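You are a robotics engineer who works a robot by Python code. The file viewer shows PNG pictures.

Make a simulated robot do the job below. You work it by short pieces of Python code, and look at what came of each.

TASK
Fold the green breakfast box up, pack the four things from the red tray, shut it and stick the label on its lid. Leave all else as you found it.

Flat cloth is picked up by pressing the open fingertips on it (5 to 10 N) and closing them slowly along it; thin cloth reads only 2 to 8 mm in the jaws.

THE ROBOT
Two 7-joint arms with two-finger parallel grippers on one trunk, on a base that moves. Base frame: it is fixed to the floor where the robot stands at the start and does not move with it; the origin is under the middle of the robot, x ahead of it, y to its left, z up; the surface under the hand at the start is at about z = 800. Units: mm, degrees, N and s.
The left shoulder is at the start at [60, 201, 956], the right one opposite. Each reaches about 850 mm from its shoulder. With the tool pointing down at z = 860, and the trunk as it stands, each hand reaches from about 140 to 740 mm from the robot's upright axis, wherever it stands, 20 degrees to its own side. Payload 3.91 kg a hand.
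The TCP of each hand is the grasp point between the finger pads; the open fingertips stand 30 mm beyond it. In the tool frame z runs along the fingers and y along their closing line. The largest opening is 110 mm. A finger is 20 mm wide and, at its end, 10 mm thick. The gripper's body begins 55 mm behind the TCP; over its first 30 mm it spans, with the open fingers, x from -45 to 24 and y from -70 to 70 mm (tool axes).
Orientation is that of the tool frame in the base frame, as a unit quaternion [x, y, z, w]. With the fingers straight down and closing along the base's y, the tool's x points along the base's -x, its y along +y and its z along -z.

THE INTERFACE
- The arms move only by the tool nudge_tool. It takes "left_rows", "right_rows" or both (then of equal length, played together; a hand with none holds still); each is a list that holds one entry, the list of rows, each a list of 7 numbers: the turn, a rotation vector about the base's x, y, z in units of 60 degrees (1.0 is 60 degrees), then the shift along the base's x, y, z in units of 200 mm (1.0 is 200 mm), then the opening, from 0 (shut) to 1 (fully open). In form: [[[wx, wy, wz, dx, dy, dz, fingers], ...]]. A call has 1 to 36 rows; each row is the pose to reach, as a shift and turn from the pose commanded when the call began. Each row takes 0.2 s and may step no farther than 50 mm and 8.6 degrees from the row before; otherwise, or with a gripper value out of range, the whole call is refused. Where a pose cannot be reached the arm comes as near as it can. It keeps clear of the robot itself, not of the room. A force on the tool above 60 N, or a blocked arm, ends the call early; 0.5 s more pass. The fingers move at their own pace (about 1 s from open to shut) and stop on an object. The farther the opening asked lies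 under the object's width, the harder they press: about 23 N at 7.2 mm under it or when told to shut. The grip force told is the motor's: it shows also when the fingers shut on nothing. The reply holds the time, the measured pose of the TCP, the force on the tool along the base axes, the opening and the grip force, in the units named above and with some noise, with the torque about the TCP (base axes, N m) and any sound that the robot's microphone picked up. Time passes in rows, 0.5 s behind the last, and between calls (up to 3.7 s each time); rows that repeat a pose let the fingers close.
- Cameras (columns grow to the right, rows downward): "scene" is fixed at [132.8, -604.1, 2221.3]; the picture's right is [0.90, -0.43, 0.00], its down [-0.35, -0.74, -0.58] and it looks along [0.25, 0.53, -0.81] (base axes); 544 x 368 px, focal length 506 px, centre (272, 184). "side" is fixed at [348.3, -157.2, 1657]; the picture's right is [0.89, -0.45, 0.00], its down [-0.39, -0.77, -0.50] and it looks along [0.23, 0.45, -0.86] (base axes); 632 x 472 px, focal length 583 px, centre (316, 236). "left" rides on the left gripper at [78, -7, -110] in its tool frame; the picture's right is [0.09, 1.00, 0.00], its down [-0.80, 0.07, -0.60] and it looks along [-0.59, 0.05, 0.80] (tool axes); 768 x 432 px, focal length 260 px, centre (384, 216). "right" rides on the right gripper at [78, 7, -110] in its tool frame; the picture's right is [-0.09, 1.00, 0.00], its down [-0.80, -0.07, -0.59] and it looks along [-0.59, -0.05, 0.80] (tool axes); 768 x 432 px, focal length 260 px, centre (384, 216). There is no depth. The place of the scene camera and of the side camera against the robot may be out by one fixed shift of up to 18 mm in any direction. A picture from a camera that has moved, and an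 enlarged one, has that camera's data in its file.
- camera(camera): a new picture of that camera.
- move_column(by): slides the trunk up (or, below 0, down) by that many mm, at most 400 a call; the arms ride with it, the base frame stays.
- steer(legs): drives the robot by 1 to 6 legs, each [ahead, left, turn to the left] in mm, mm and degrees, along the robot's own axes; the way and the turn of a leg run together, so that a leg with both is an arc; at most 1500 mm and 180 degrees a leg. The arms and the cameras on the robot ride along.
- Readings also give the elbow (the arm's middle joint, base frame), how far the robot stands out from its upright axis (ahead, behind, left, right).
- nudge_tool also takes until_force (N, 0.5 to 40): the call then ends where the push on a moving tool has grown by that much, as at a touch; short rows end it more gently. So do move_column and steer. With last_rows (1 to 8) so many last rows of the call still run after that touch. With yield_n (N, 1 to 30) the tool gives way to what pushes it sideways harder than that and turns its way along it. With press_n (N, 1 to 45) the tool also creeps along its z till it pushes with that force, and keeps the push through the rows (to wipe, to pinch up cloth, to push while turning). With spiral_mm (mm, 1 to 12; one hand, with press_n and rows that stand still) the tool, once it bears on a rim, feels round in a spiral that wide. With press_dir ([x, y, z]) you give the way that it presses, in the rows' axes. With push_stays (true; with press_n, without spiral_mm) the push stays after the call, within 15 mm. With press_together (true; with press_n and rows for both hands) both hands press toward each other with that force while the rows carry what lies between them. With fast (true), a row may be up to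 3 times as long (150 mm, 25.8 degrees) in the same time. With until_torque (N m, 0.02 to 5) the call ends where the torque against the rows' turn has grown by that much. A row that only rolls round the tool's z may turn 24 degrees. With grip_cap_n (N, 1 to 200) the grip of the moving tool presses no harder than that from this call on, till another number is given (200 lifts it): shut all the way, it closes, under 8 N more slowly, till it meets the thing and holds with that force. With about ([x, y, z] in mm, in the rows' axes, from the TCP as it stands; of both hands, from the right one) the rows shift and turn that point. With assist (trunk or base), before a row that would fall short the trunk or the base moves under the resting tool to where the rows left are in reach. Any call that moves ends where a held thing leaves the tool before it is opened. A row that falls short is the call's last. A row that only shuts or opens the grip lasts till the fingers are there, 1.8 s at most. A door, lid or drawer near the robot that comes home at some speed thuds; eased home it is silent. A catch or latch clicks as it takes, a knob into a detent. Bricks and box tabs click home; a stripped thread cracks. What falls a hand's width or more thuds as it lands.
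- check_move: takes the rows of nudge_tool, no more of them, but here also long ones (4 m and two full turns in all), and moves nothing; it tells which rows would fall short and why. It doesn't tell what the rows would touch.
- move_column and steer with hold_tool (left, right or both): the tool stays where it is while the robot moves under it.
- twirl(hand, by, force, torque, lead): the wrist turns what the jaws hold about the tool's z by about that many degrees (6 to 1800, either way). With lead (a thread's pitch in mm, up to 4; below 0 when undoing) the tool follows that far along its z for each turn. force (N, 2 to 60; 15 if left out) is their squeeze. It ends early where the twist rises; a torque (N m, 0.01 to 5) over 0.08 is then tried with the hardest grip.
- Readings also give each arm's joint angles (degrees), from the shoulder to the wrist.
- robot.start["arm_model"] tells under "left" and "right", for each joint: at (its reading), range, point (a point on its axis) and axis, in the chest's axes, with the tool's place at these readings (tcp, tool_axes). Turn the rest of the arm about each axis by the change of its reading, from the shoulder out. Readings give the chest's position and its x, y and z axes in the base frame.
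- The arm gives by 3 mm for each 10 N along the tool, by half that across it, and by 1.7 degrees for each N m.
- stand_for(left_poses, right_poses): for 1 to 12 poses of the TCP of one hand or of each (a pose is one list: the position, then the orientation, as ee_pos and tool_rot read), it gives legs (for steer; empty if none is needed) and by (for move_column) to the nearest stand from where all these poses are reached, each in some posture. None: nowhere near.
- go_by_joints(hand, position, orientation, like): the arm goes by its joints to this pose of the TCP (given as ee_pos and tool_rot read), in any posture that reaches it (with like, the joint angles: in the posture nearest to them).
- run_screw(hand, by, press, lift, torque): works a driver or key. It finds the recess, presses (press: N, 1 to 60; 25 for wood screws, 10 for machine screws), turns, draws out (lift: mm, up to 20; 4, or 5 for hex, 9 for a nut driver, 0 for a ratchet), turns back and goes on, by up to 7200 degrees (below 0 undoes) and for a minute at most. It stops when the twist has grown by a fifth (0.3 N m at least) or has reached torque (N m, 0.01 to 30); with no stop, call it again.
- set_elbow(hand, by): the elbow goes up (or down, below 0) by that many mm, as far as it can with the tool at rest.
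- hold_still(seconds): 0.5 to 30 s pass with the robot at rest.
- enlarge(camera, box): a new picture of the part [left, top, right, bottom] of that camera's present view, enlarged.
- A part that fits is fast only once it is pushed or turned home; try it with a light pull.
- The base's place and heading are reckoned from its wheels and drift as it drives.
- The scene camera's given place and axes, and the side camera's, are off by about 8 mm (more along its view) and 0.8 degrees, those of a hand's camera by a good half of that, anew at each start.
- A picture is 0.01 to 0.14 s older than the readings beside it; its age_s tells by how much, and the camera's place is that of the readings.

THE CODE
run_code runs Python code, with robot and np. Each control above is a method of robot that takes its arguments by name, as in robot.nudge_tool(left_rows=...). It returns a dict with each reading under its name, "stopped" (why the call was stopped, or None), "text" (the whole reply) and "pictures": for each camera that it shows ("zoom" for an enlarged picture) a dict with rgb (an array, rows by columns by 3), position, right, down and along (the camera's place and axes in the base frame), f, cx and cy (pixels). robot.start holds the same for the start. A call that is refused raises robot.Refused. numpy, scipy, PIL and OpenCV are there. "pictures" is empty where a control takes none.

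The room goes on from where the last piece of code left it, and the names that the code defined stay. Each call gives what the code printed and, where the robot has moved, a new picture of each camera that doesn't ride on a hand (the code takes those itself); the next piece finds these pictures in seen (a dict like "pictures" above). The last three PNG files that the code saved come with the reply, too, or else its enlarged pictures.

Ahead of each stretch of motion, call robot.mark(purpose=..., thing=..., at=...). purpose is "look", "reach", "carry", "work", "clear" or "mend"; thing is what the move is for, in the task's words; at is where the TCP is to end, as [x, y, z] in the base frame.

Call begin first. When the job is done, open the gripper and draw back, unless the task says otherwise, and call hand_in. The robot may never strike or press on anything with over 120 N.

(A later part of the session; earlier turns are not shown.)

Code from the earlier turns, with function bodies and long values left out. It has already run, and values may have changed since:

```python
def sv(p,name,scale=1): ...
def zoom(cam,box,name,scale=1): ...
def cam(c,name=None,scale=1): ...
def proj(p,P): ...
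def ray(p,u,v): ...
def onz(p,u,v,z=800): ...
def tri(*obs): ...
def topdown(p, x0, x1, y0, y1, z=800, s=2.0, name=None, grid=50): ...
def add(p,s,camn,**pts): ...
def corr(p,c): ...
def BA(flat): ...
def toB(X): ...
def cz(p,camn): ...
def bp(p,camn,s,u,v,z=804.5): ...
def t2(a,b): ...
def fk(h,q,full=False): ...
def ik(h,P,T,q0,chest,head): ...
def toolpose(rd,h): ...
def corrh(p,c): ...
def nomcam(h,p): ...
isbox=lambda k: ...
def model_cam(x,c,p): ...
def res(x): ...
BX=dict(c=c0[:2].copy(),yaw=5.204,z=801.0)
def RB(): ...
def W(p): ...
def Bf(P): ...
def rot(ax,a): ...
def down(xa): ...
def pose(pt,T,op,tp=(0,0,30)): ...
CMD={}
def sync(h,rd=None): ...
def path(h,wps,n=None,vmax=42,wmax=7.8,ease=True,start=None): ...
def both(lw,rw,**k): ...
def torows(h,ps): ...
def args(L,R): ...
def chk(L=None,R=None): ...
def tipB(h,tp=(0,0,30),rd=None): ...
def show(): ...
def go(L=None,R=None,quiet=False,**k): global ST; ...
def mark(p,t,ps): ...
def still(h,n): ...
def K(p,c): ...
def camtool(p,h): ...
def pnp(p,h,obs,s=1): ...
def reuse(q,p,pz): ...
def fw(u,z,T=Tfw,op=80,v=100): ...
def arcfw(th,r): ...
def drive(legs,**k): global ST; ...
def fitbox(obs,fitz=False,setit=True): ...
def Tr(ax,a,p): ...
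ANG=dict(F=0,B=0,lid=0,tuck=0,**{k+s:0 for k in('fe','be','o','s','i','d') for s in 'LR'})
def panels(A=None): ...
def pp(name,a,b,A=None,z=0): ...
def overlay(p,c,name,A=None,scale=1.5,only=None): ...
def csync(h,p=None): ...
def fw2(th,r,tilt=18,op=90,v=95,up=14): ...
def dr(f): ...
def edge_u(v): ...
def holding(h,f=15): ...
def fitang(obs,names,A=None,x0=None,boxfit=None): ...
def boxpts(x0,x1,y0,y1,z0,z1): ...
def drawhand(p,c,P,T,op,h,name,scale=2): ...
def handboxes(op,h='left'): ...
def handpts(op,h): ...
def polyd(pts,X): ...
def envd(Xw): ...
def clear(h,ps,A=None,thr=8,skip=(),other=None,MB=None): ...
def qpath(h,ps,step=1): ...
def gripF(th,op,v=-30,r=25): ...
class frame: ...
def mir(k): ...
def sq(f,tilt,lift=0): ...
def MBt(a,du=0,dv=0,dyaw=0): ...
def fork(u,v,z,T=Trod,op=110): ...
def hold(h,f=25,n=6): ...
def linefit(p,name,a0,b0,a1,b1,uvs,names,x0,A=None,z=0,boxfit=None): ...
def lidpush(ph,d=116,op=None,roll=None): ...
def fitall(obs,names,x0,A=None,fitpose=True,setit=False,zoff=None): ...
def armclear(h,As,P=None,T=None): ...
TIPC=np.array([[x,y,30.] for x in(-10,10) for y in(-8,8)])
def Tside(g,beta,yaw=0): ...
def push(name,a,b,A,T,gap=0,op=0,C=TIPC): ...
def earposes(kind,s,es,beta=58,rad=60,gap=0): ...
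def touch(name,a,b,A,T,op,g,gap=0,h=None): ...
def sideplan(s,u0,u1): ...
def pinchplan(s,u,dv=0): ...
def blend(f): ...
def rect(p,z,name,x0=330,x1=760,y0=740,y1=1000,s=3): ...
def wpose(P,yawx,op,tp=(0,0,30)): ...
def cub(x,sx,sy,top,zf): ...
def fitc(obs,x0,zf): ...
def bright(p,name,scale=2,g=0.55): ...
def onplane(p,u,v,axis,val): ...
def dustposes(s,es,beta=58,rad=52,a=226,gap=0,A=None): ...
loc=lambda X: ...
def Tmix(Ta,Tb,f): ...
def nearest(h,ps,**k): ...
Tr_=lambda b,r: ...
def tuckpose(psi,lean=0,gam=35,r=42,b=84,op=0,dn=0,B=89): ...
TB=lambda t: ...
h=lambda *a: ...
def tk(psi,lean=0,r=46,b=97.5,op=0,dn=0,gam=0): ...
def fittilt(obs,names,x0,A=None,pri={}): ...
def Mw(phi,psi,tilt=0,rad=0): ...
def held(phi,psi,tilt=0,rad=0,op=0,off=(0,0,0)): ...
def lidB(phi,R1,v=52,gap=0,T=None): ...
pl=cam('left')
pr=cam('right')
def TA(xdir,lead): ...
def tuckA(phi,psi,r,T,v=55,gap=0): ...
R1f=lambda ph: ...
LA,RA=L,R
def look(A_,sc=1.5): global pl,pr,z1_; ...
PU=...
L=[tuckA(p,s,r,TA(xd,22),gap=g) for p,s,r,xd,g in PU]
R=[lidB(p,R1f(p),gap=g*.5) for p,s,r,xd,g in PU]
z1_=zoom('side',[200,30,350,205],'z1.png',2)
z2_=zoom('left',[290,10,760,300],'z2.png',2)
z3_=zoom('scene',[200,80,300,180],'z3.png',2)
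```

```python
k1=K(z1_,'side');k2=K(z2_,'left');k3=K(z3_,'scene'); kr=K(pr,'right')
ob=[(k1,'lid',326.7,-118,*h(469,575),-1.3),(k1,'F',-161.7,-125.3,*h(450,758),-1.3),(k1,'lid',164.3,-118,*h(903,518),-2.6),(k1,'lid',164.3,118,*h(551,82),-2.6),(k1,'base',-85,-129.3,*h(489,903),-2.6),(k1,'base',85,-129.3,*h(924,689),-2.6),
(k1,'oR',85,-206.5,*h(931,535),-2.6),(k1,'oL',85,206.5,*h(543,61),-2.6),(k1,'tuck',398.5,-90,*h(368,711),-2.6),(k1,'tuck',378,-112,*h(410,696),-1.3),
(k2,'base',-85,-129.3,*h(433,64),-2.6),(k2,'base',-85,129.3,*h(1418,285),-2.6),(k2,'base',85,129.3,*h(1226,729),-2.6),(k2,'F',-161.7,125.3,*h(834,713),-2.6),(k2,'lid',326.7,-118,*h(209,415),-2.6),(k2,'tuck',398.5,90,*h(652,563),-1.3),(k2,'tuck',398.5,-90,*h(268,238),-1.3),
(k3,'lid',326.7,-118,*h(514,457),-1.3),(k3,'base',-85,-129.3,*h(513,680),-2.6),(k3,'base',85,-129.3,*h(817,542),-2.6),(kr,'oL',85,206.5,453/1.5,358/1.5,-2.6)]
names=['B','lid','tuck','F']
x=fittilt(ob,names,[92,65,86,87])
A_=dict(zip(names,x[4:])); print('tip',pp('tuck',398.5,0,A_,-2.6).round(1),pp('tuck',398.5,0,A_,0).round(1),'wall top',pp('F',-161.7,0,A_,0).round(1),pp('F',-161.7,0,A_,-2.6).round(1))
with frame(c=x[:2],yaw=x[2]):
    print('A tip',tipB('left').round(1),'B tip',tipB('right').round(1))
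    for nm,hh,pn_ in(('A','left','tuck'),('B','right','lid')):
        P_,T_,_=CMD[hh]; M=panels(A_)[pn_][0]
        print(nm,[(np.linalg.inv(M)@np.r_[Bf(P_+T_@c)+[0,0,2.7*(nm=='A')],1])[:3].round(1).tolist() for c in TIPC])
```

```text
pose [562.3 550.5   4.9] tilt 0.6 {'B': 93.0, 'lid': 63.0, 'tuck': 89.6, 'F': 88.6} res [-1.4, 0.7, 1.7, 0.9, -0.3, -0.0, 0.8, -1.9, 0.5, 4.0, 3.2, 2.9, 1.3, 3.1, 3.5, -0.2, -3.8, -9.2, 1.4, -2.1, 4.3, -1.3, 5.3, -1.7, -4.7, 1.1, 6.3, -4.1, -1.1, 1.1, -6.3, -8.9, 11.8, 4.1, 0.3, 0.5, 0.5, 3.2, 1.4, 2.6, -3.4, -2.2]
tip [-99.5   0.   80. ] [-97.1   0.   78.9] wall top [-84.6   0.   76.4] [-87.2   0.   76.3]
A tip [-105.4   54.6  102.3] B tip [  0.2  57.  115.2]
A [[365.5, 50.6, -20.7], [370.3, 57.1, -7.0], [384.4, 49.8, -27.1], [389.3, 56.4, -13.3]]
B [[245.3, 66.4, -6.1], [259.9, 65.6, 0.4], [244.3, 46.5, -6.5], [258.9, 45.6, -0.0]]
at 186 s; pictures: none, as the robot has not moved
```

```python
BX.update(c=x[:2].copy(),yaw=x[2]); ANG.update(B=93,lid=63,tuck=89.6,F=88.3)
def rel(hh,d,roll=0,op=None,base=None):
    P,T,o=base or CMD[hh]; tip=P+T@[0,0,30]+RB()@np.array(d,float); T2=RB()@rot('y',-roll)@RB().T@T
    return (tip-T2@[0,0,30],T2,o if op is None else op)
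L=[rel('left',d,r_) for d,r_ in[((2.0,0,5.5),1),((4.5,0,8),2.5),((8,0,8.5),4),((11.5,0,8.3),5.5),((14.5,0,8),7)]]
R=[rel('right',d) for d in[(-.5,0,1),(-1,0,2),(-1.3,0,2),(-1.5,0,2),(-1.5,0,2)]]
mark('work','tuck flap: bend it in behind the front wall',L[-1])
go(L+[L[-1]]*2,R+[R[-1]]*2)
look({'lid':60.5,'tuck':103})
z2_=zoom('left',[290,10,760,300],'z2.png',2); bright(z2_,'r.png',2,.5)
```

```text
stopped: None | ['left_mean force: [-5.05, -0.11, -2.42]', 'right_mean force: [7.11, 0.53, 4.27]', "left joints allow a turn about the tool's z of: [190.0, -290.0]", "right joints allow a turn about the tool's z of: [260.0, -140.0]"]
left tipB [-91.5  54.2 109.1] err [-1.9  0.8 -1.2] [ 0.2  0.2 -0.4] F [-5.9  0.8 -1.9] M [ 0.07  0.09 -0.07] op 0.0 18.1 q [62.9, 50.2, 69.7, 128.8, 40.7, 16.4, -89.9]
right tipB [  1.3  55.9 119.7] err [ 2.2 -0.2  1.5] [ 0.2 -0.7  0.3] F [8.7 0.3 4.7] M [ 0.02 -0.17 -0.03] op 0.2 17.4 q [-16.0, 48.8, 32.2, 68.6, -39.2, 84.1, -39.9]
z2.png (432, 768, 3) {'position': array([357.1, 708.8, 883.7]), 'right': array([ 0.6377,  0.4592, -0.6185]), 'down': array([0.2688, 0.6197, 0.7373]), 'along': array([ 0.7219, -0.6365,  0.2717]), 'f': 387.1, 'cx': 196.0, 'cy': 306.9, 'age_s': 0.016}
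at 188 s; pictures: scene, side, z1.png, z2.png, r.png
```

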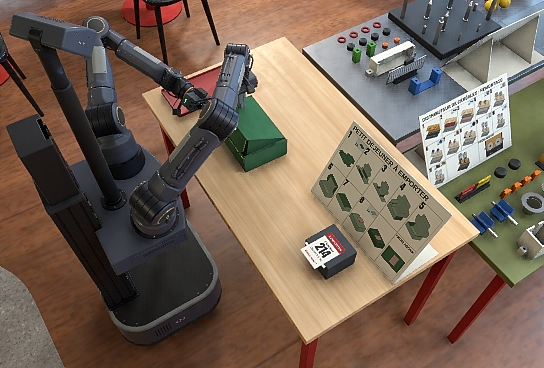

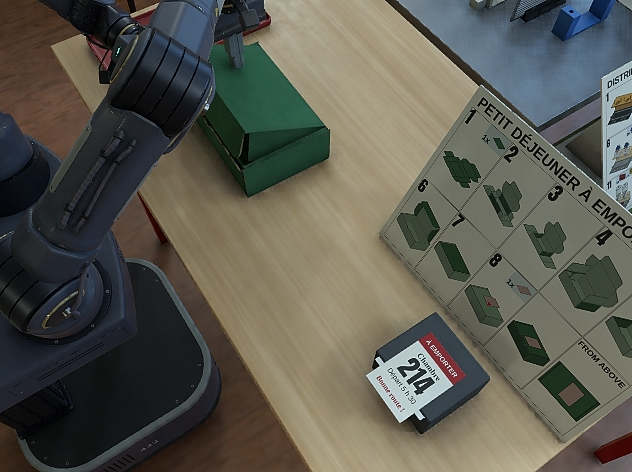

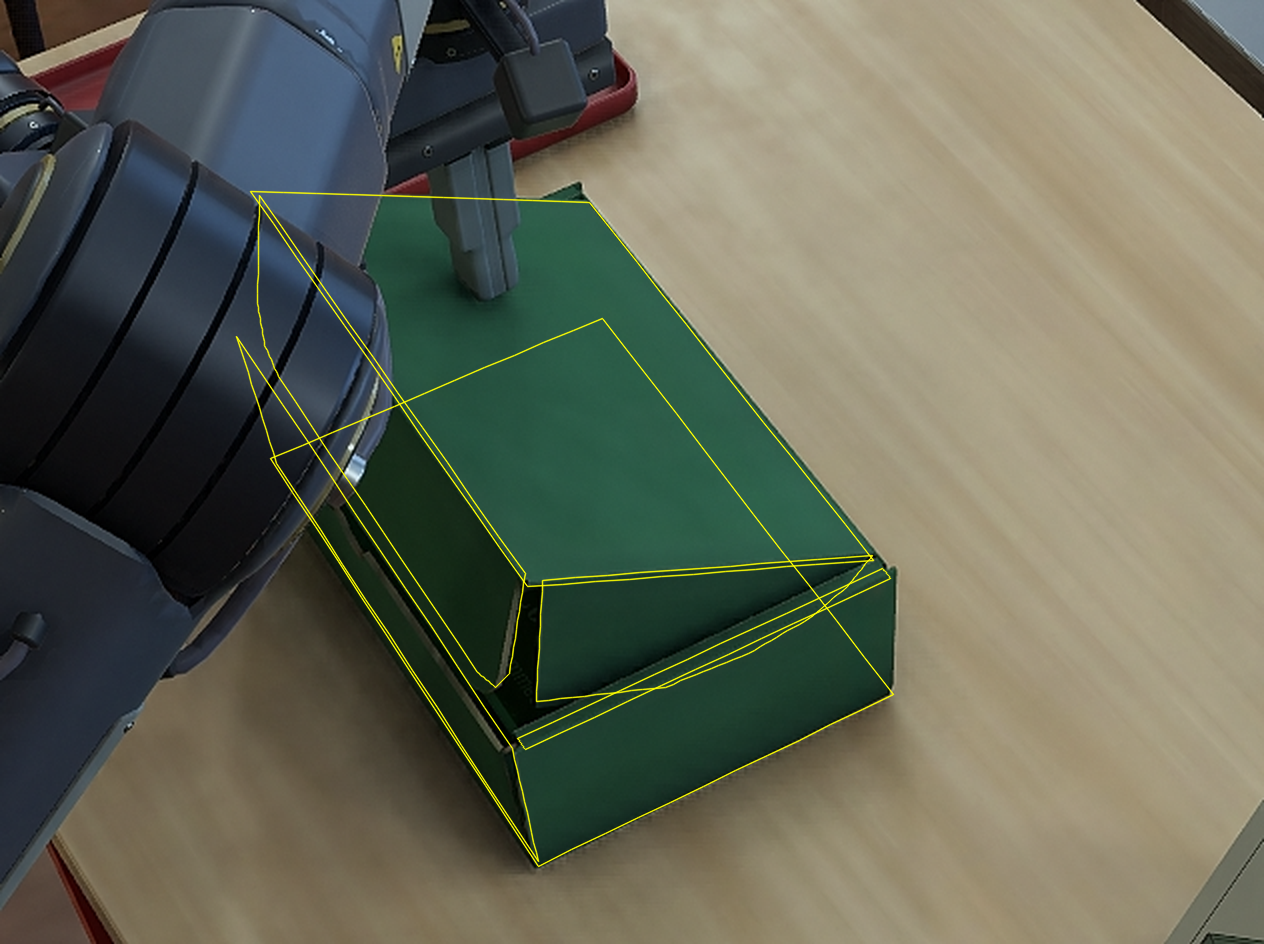

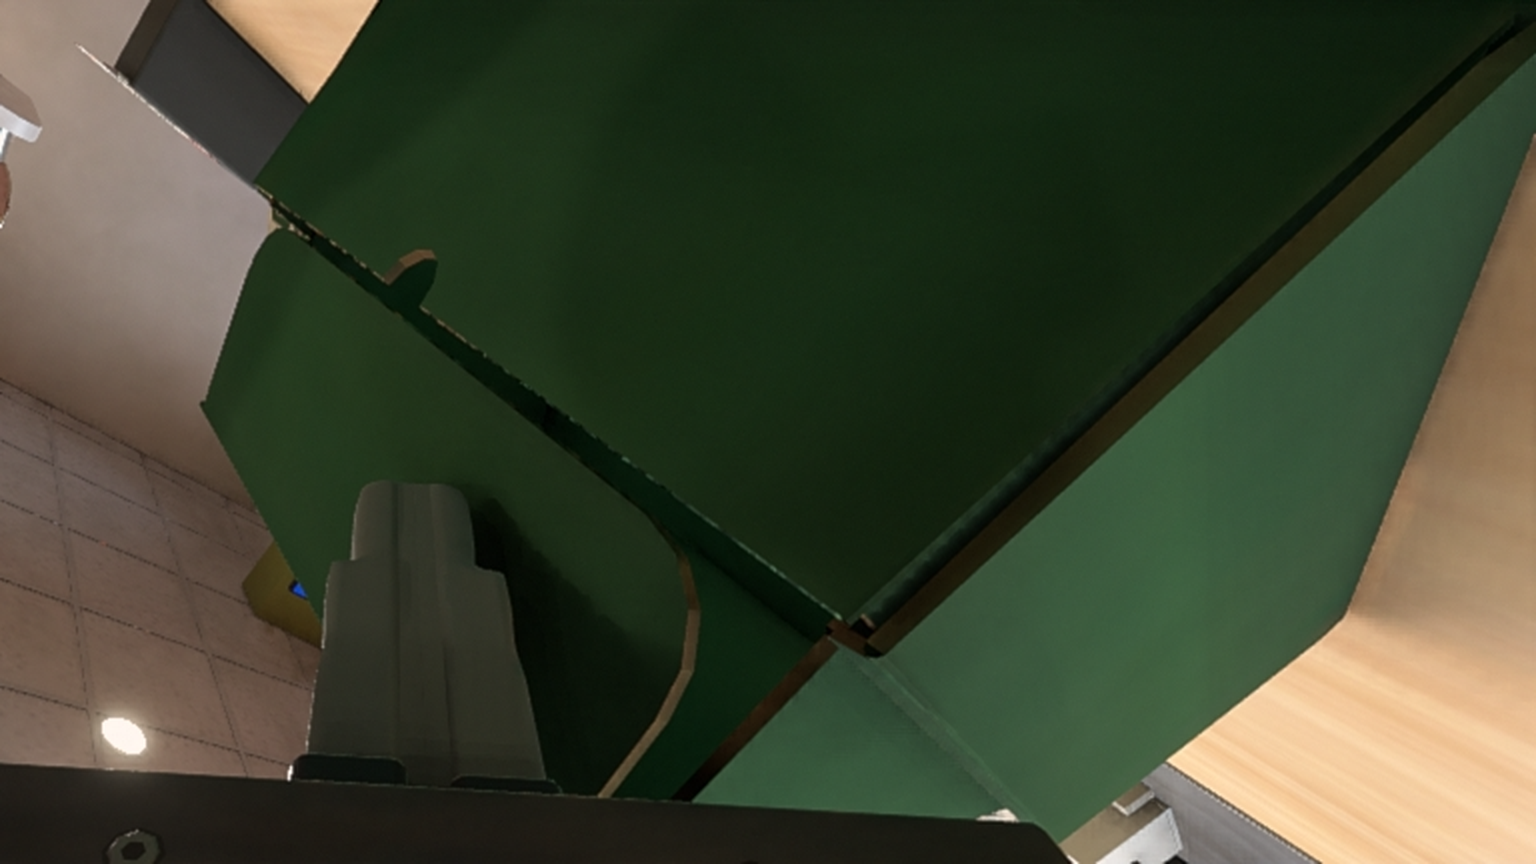

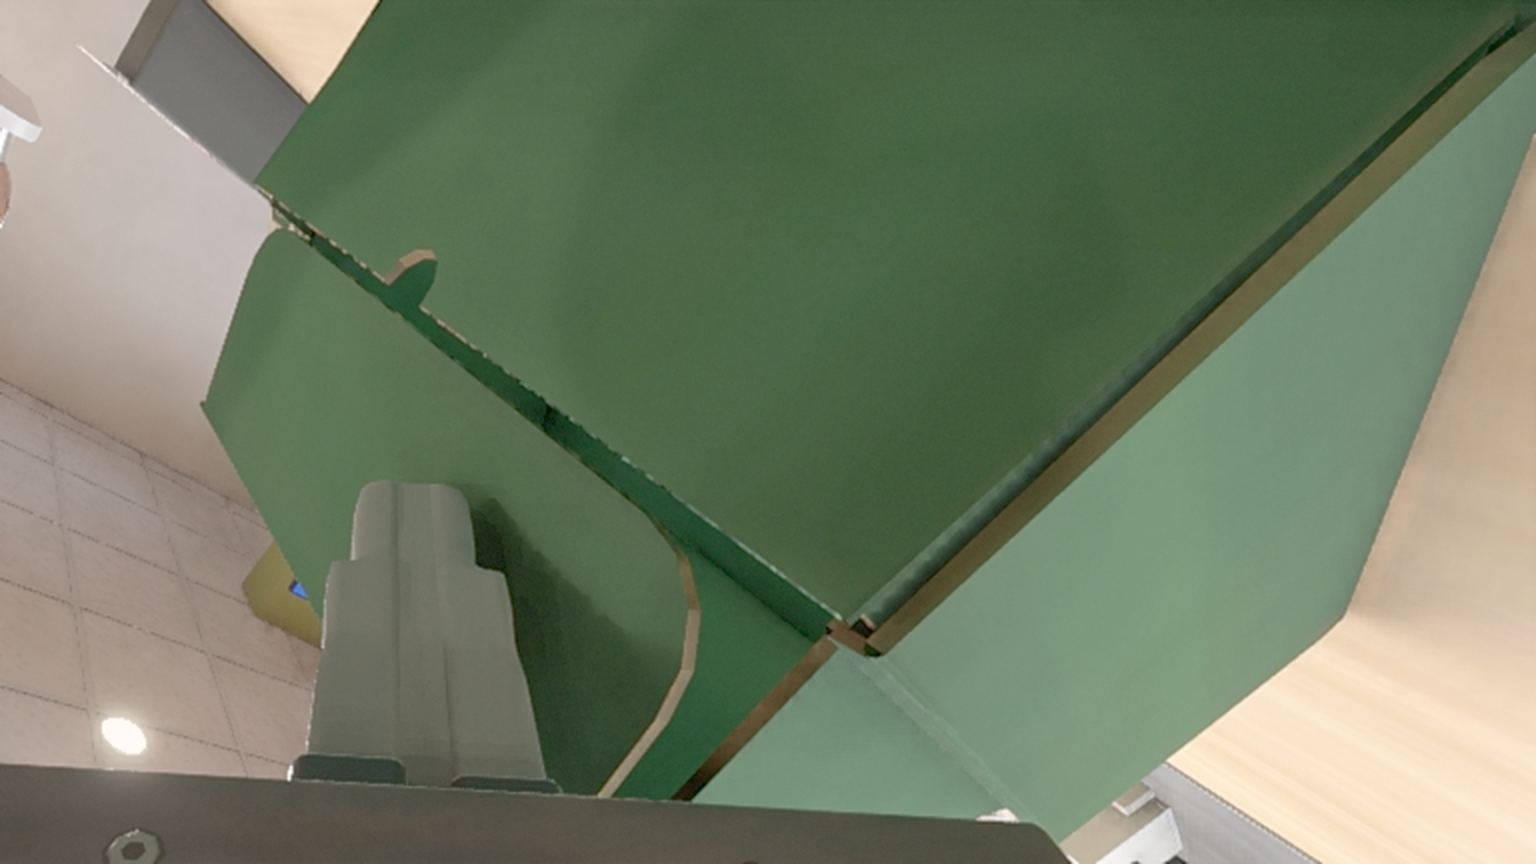

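```python
z1_=zoom('side',[205,120,275,200],'z1.png',2); bright(z1_,'z1.png',2,.5)
z3_=zoom('scene',[220,125,265,175],'z3.png',2); bright(z3_,'z3.png',2,.55)
```

```text
z1.png (472, 632, 3) {'position': array([ 348.3, -157.2, 1657. ]), 'right': array([ 0.8918, -0.4524,  0.    ]), 'down': array([-0.391 , -0.7708, -0.503 ]), 'along': array([ 0.2275,  0.4486, -0.8643]), 'f': 3439.5, 'cx': 764.4, 'cy': 684.4, 'age_s': 0.125}
z3.png (368, 544, 3) {'position': array([ 132.8, -604.1, 2221.3]), 'right': array([ 0.9044, -0.4267,  0.    ]), 'down': array([-0.3473, -0.7362, -0.5808]), 'along': array([ 0.2478,  0.5253, -0.8141]), 'f': 3720.7, 'cx': 489.1, 'cy': 434.2, 'age_s': 0.088}
at 188 s; pictures: z1.png, z3.png
```

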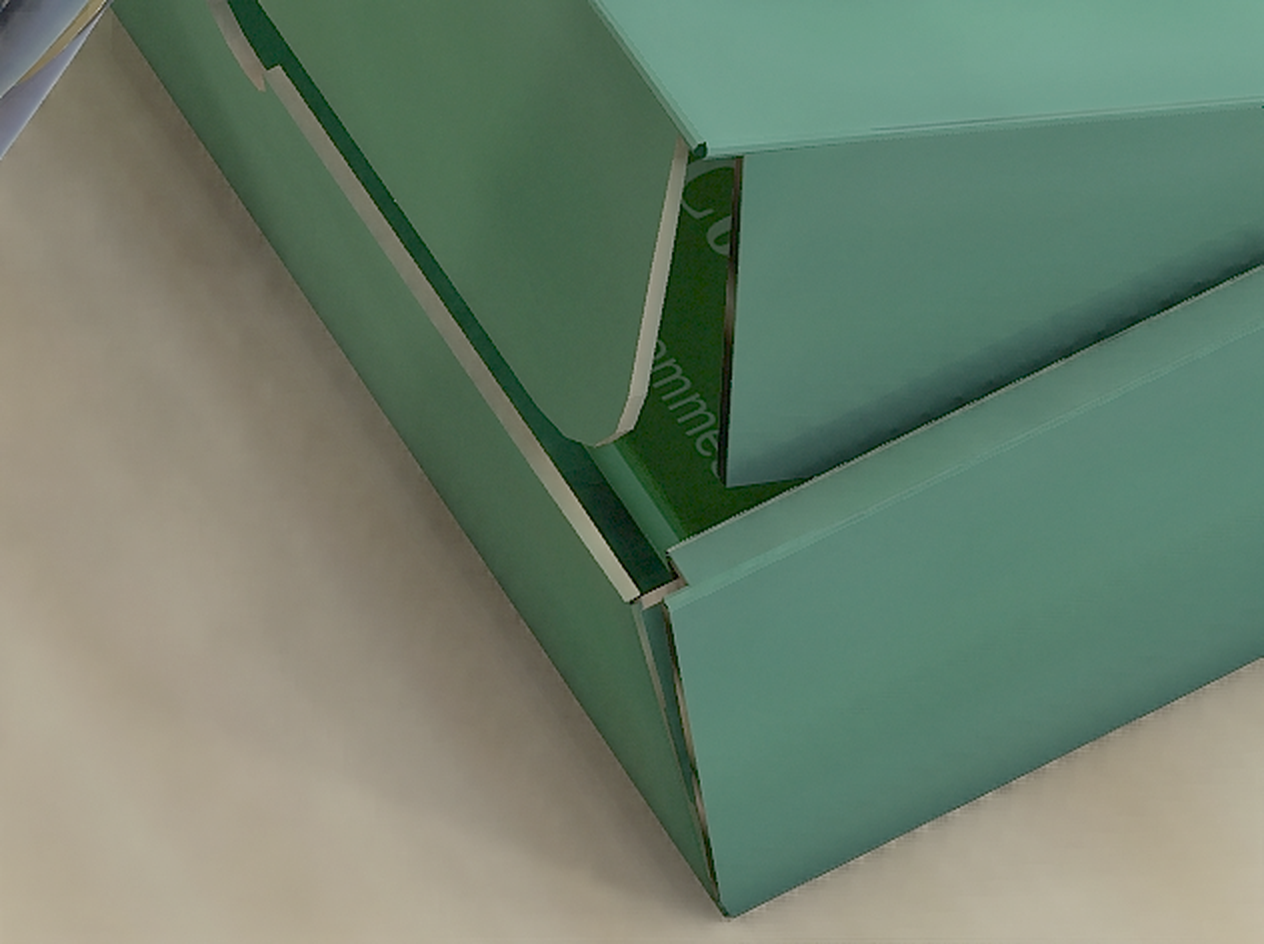

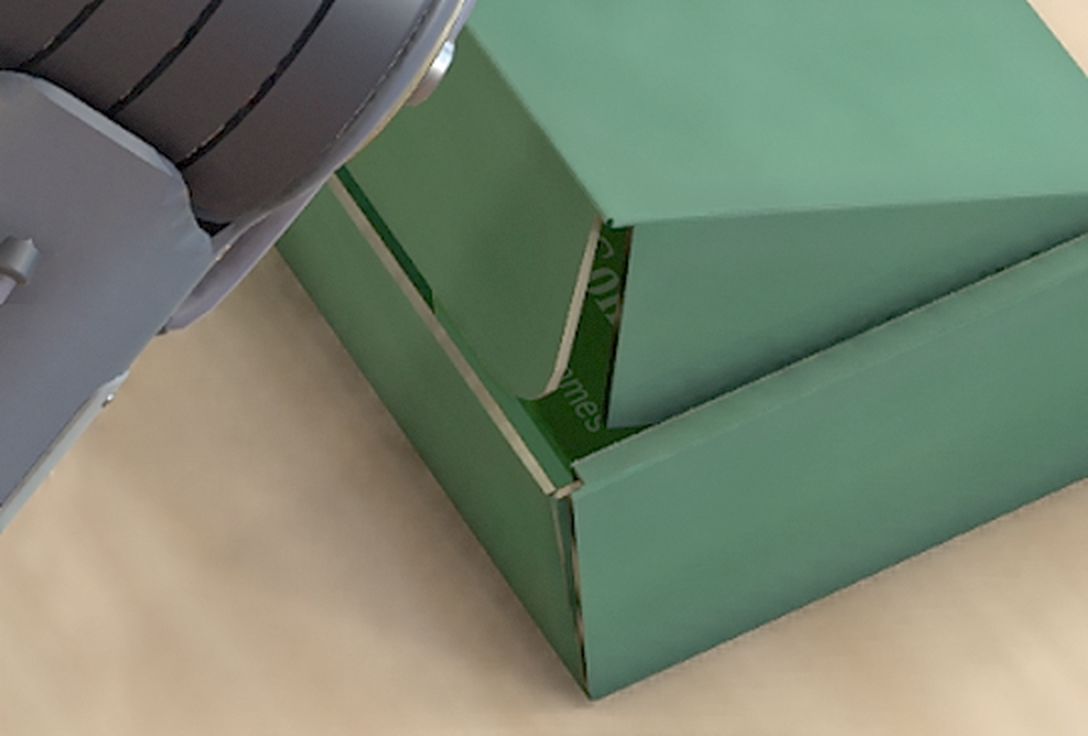

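```python
k1=K(z1_,'side');k2=K(z2_,'left');k3=K(z3_,'scene')
def line_uz(obs):
    A=[];b=[]
    for p,u,v in obs:
        o,d=ray(p,u/2,v/2); ob_=Bf(o); db=RB().T@d; n=np.array([db[2],-db[0]]); n/=np.linalg.norm(n); A.append(n); b.append(n@ob_[[0,2]])
    A=np.array(A); s=np.linalg.lstsq(A,np.array(b),rcond=None)[0]; return s.round(1),(A@s-b).round(1)
print('tuck edge',line_uz([(k1,395,200),(k1,540,412),(k2,547,423),(k2,640,505)]))
print('wall inner top',line_uz([(k1,279,67),(k1,640,597),(k2,560,412),(k2,833,619)]))
print('wall outer top',line_uz([(k1,266,70),(k1,624,603),(k2,560,408),(k2,836,616)]))
print('crease',line_uz([(k1,592,0),(k1,690,150),(k2,201,404),(k2,318,612)]))
```

```text
tuck edge (array([-86.6,  78.2]), array([-0.2,  0.2, -0.6,  0.6]))
wall inner top (array([-89. ,  75.1]), array([-0.5,  0.5, -0.2,  0.2]))
wall outer top (array([-91. ,  74.8]), array([-0.2,  0.2, -0.2,  0.2]))
crease (array([-67. , 148.9]), array([ 0.4, -0.4,  0. , -0. ]))
at 188 s; pictures: none, as the robot has not moved
```

```python
def swing(hh,deg,extra=(0,0,0),base=None,turn=False):
    P,T,o=base or CMD[hh]; Hn=np.array([80.,0,78]); tip=Bf(P+T@[0,0,30]); t2=Hn+rot('y',-deg)@(tip-Hn)+np.array(extra,float)
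    T2=RB()@rot('y',-deg)@RB().T@T if turn else T
    return (W(t2)-T2@[0,0,30],T2,o)
L=[swing('left',d,(.6,0,e),turn=True) for d,e in((1.5,0),(3.3,.3),(5,1))]
R=[swing('right',d) for d in(1.5,3.3,5)]
mark('work','tuck flap: lower it behind the front wall',R[-1])
go(L,R)
z1_=zoom('side',[205,120,275,200],'z1.png',2); bright(z1_,'z1.png',2,.5)
z2_=zoom('left',[290,10,760,300],'z2.png',2); bright(z2_,'z2.png',2,.5)
```

```text
stopped: None | ["left joints allow a turn about the tool's z of: [180.0, -300.0]", "right joints allow a turn about the tool's z of: [260.0, -140.0]"]
left tipB [-93.5  53.2  97.4] err [-2.4 -0.3  0.8] [ 0.1  0.  -0.2] F [-4.3 -0.1 -2.8] M [ 0.08  0.08 -0.11] op 0.0 18.2 q [64.8, 57.1, 70.1, 129.9, 37.2, 12.7, -96.3]
right tipB [ -3.2  55.7 114. ] err [ 0.9 -0.4  3.1] [ 0.2 -0.7  0.3] F [6.6 0.  4.1] M [ 0.04 -0.18  0.  ] op 0.2 17.3 q [-15.7, 48.6, 32.1, 70.2, -39.2, 82.8, -39.3]
z1.png (472, 632, 3) {'position': array([ 348.3, -157.2, 1657. ]), 'right': array([ 0.8918, -0.4524,  0.    ]), 'down': array([-0.391 , -0.7708, -0.503 ]), 'along': array([ 0.2275,  0.4486, -0.8643]), 'f': 3439.5, 'cx': 764.4, 'cy': 684.4, 'age_s': 0.125}
z2.png (432, 768, 3) {'position': array([358.3, 709.9, 862.7]), 'right': array([ 0.6902,  0.4638, -0.5555]), 'down': array([0.1979, 0.6174, 0.7614]), 'along': array([ 0.6961, -0.6354,  0.3344]), 'f': 387.1, 'cx': 196.0, 'cy': 306.9, 'age_s': 0.017}
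at 189 s; pictures: scene, side, z1.png, z2.png
```

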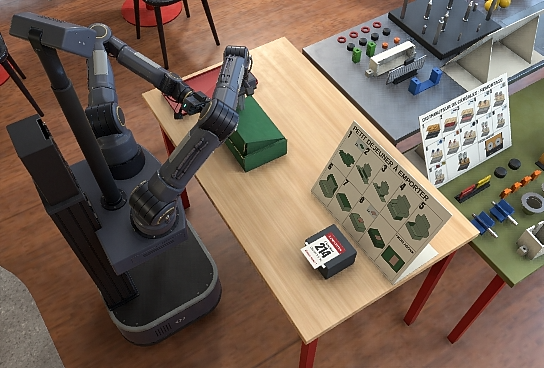

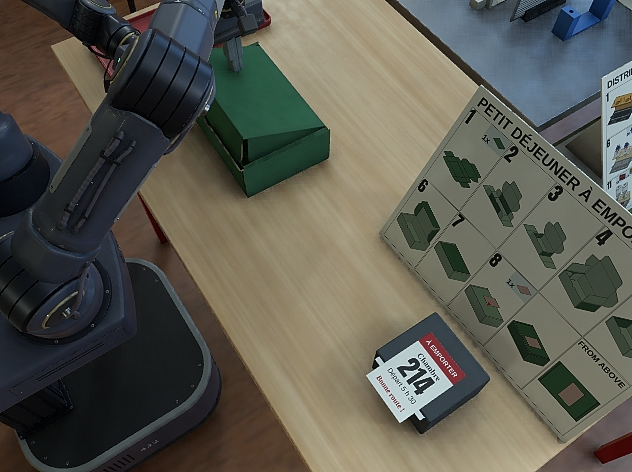

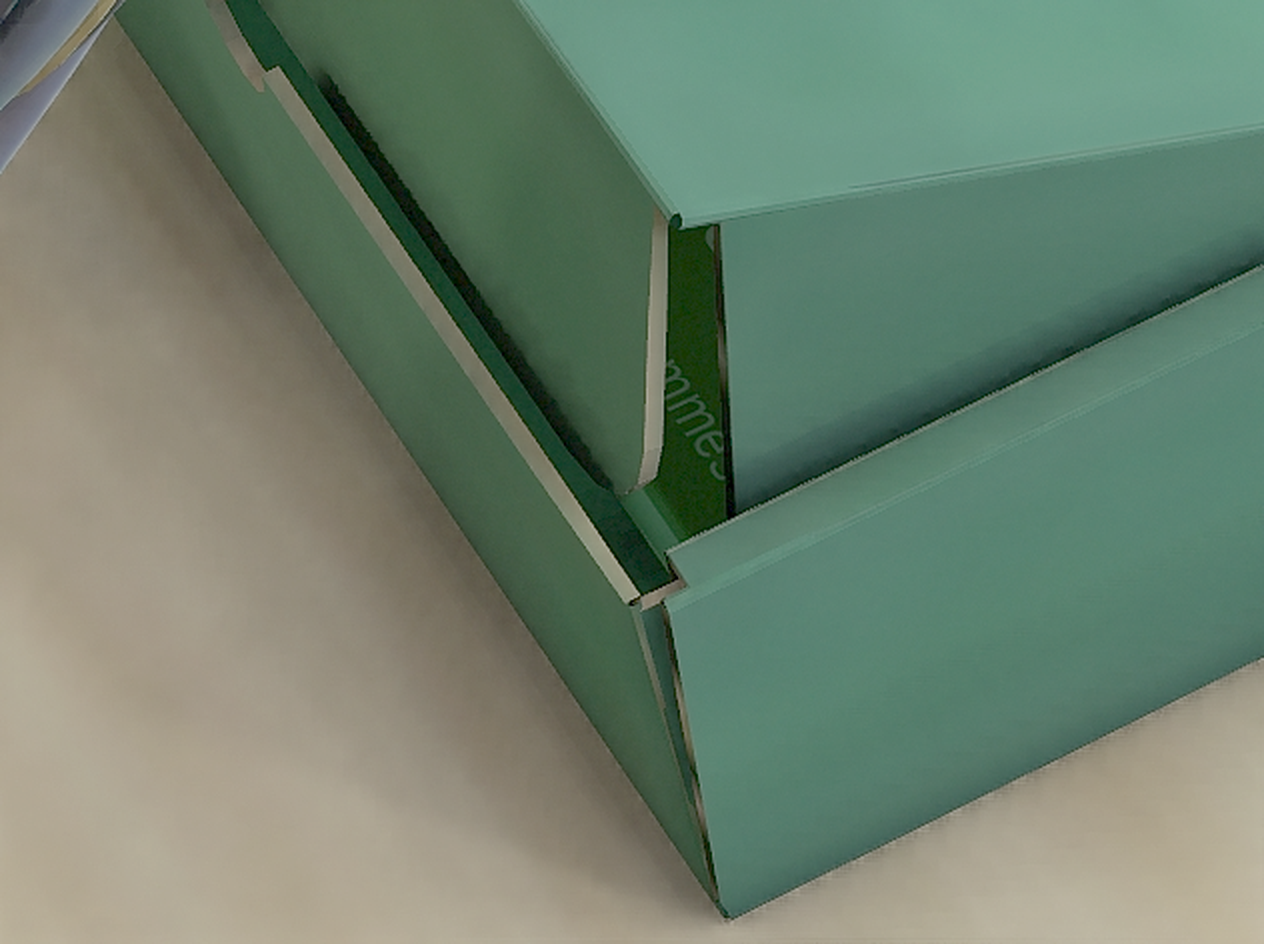

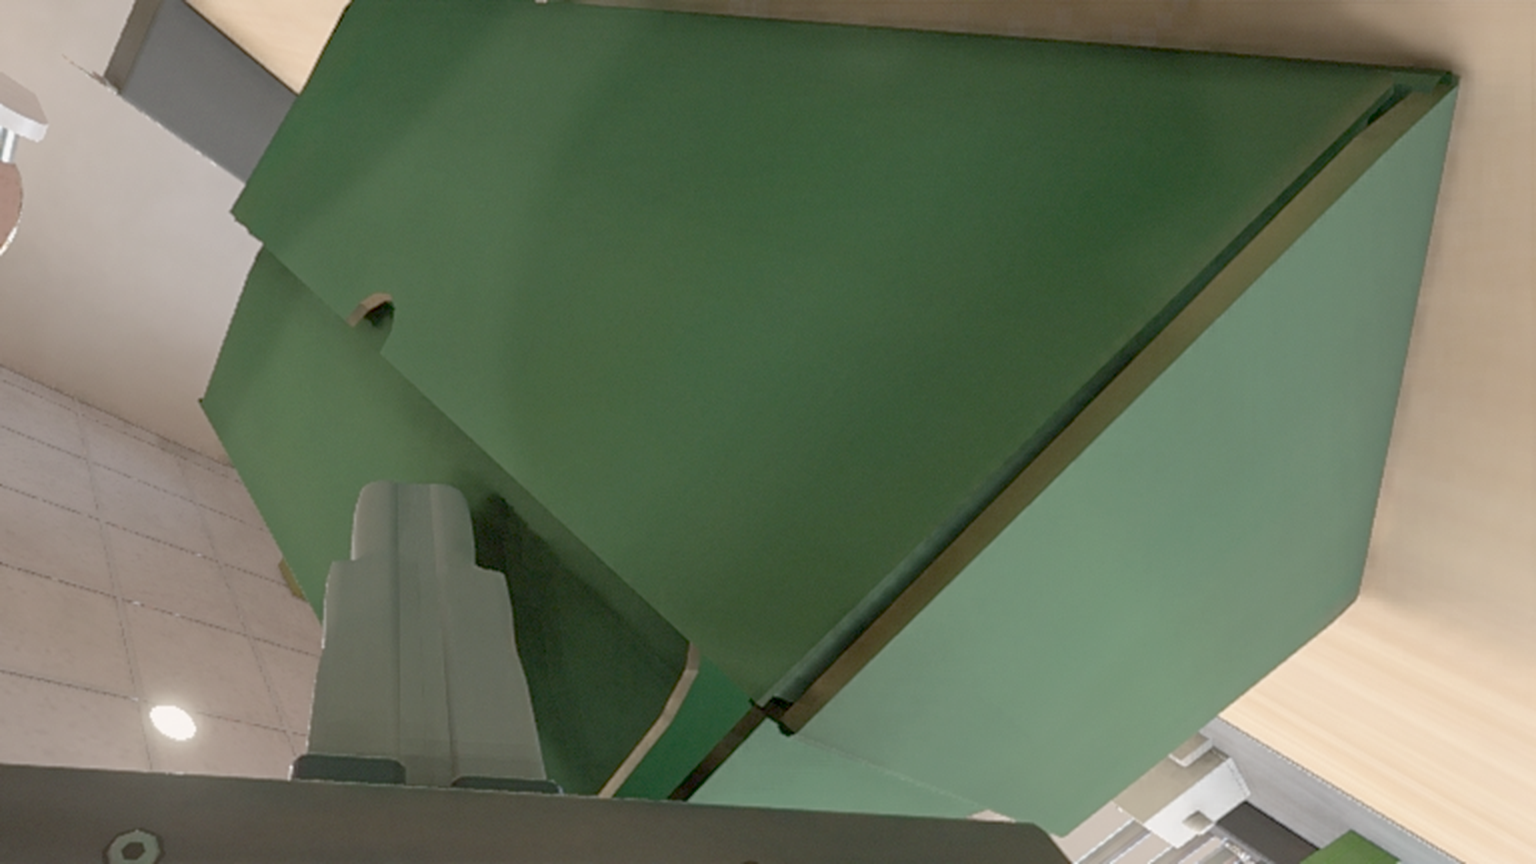

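```python
L=[rel('left',d,r_) for d,r_ in[((-4,0,-1),0),((-12,3,2),-2),((-22,12,9),-6),((-30,28,18),-11),((-34,46,26),-16),((-35,58,31),-19),((-35,62,33),-20)]]
t0=Bf(CMD['right'][0]+CMD['right'][1]@[0,0,30]); print(t0)
R=[rel('right',np.array([u_,t0[1],z_])-t0) for u_,z_ in[(-3.5,109.5),(-4,105),(-6,98),(-8,90.5),(-9.5,83.5),(-10,78.5),(-10,76)]]
mark('work','lid of the box: press it home',R[-1])
go(L+[L[-1]],R+[R[-1]])
z1_=zoom('side',[180,20,360,215],'z1.png',2); bright(z1_,'z1.png',2,.7)
pl=cam('left'); bright(pl,'l.png',1.5,.7)
```

```text
[ -4.48117681  56.03746544 110.94617958]
stopped: None | ["left joints allow a turn about the tool's z of: [200.0, -260.0]", "right joints allow a turn about the tool's z of: [270.0, -150.0]"]
left tipB [-126.6  115.5  129.1] err [-0.7 -0.  -0.5] [ 0.1 -0.   0.1] F [-0.4  0.3 -0.8] M [-0.01 -0.02  0.01] op 0.0 18.4 q [76.1, 29.3, 69.6, 128.0, 41.3, 40.7, -72.8]
right tipB [-11.3  56.4  75.4] err [-1.3  0.4 -0.6] [-0.  -0.2  0.3] F [-0.4 -0.4  2.2] M [-0.02  0.01 -0.04] op 0.2 17.2 q [-14.7, 50.0, 31.0, 75.1, -40.0, 77.6, -37.5]
z1.png (472, 632, 3) {'position': array([ 348.3, -157.2, 1657. ]), 'right': array([ 0.8918, -0.4524,  0.    ]), 'down': array([-0.391 , -0.7708, -0.503 ]), 'along': array([ 0.2275,  0.4486, -0.8643]), 'f': 1411.1, 'cx': 427.3, 'cy': 522.8, 'age_s': 0.109}
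at 191 s; pictures: scene, side, z1.png, l.png
```

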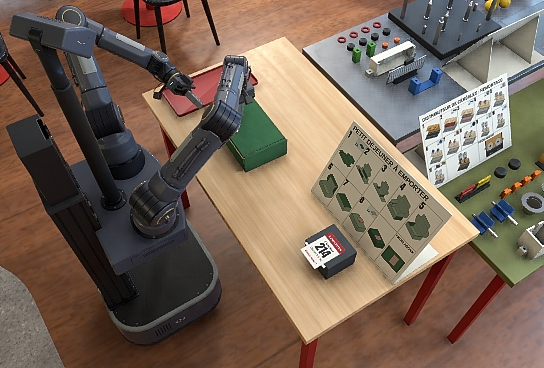

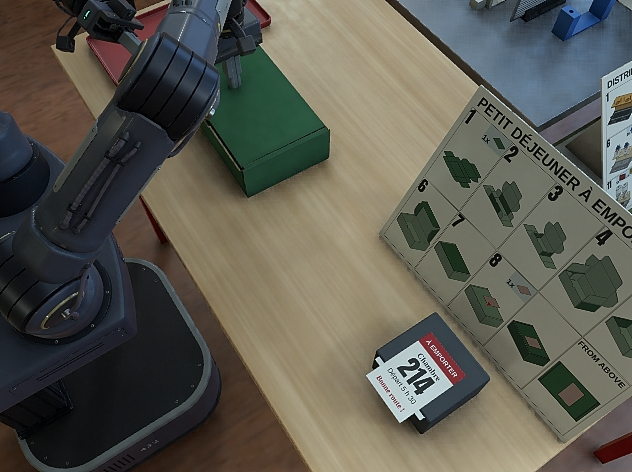

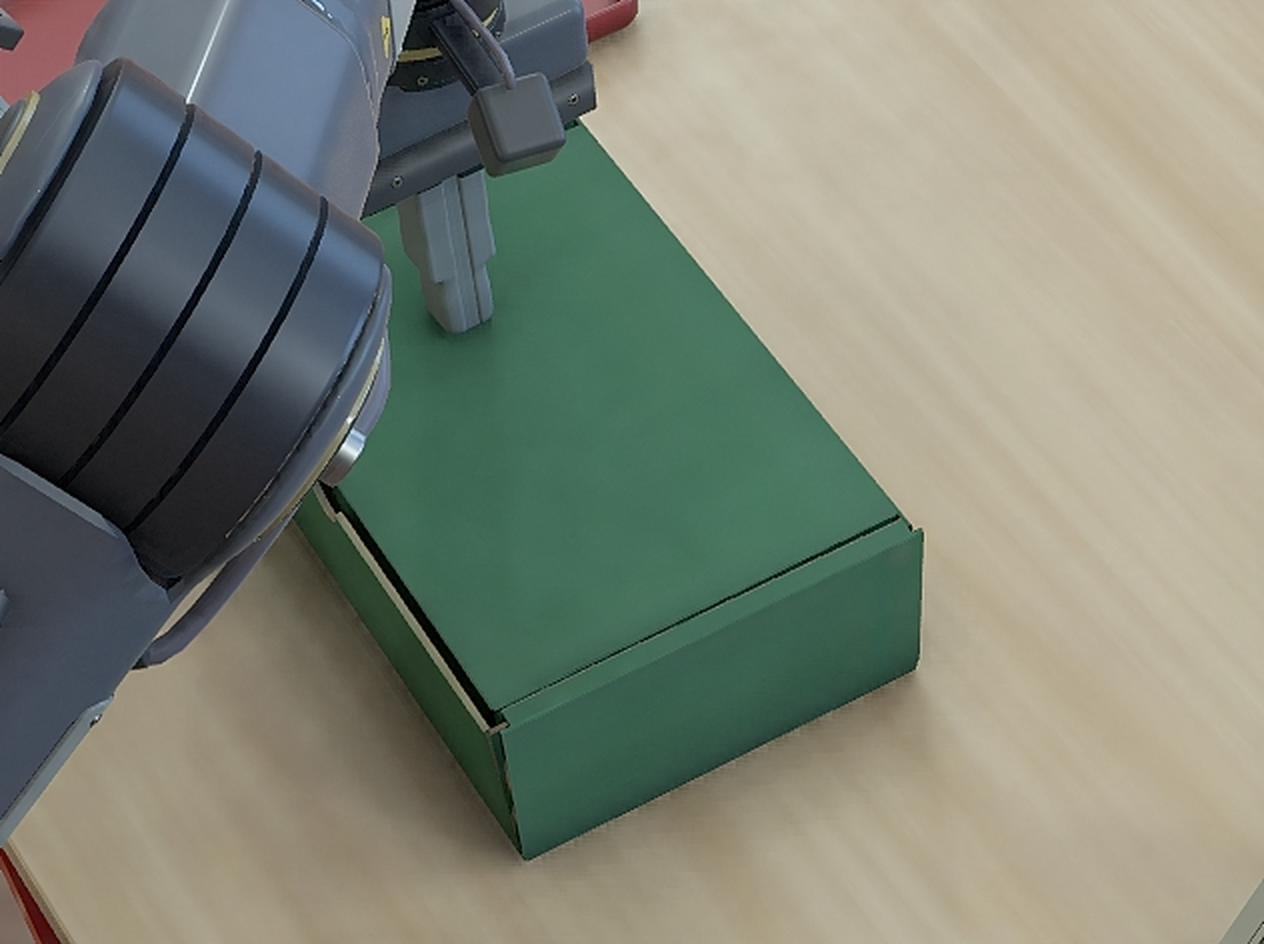

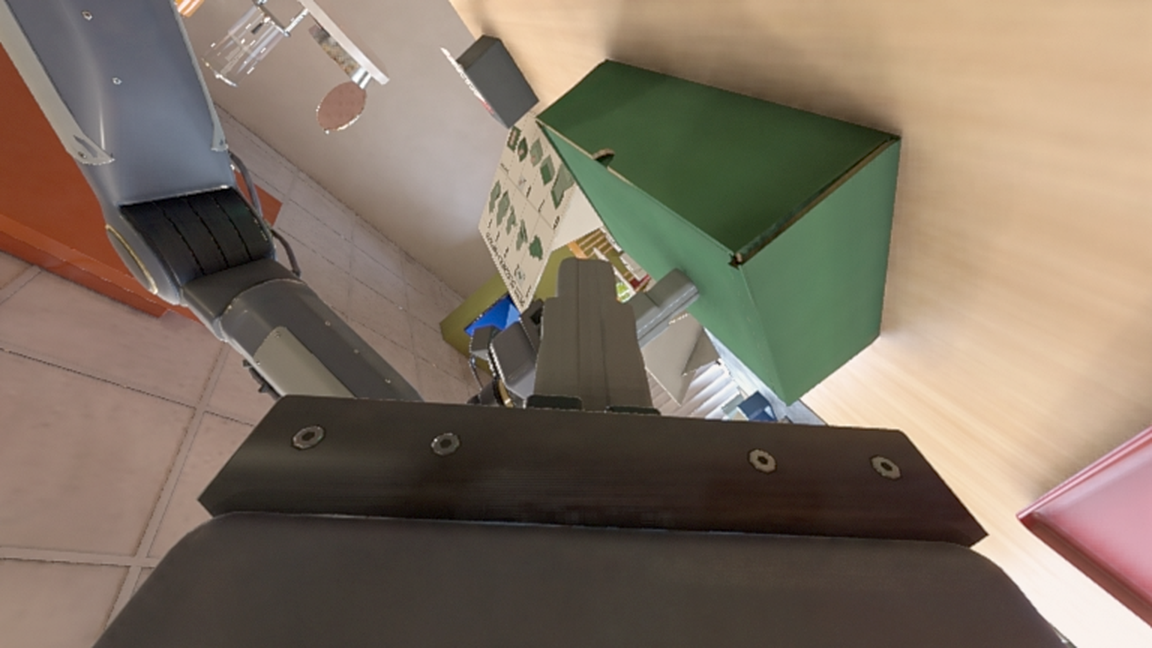

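```python
zd1=zoom('side',[355,300,500,440],'zd1.png',2)
zd2=zoom('scene',[295,215,365,285],'zd2.png',2)
zd3=zoom('left',[270,10,390,100],'zd3.png',2)
```

```text
zd1.png (472, 632, 3) {'position': array([ 348.3, -157.2, 1657. ]), 'right': array([ 0.8918, -0.4524,  0.    ]), 'down': array([-0.391 , -0.7708, -0.503 ]), 'along': array([ 0.2275,  0.4486, -0.8643]), 'f': 1965.4, 'cx': -59.9, 'cy': -215.8, 'age_s': 0.109}
zd2.png (368, 544, 3) {'position': array([ 132.8, -604.1, 2221.3]), 'right': array([ 0.9044, -0.4267,  0.    ]), 'down': array([-0.3473, -0.7362, -0.5808]), 'along': array([ 0.2478,  0.5253, -0.8141]), 'f': 2657.7, 'cx': -32.9, 'cy': -163.0, 'age_s': 0.073}
zd3.png (432, 768, 3) {'position': array([312.5, 767.9, 930.1]), 'right': array([ 0.4562,  0.4486, -0.7686]), 'down': array([0.4376, 0.639 , 0.6327]), 'along': array([ 0.7749, -0.6249,  0.0952]), 'f': 1247.5, 'cx': 643.2, 'cy': 988.8, 'age_s': 0.034}
at 191 s; pictures: zd1.png, zd2.png, zd3.png
```

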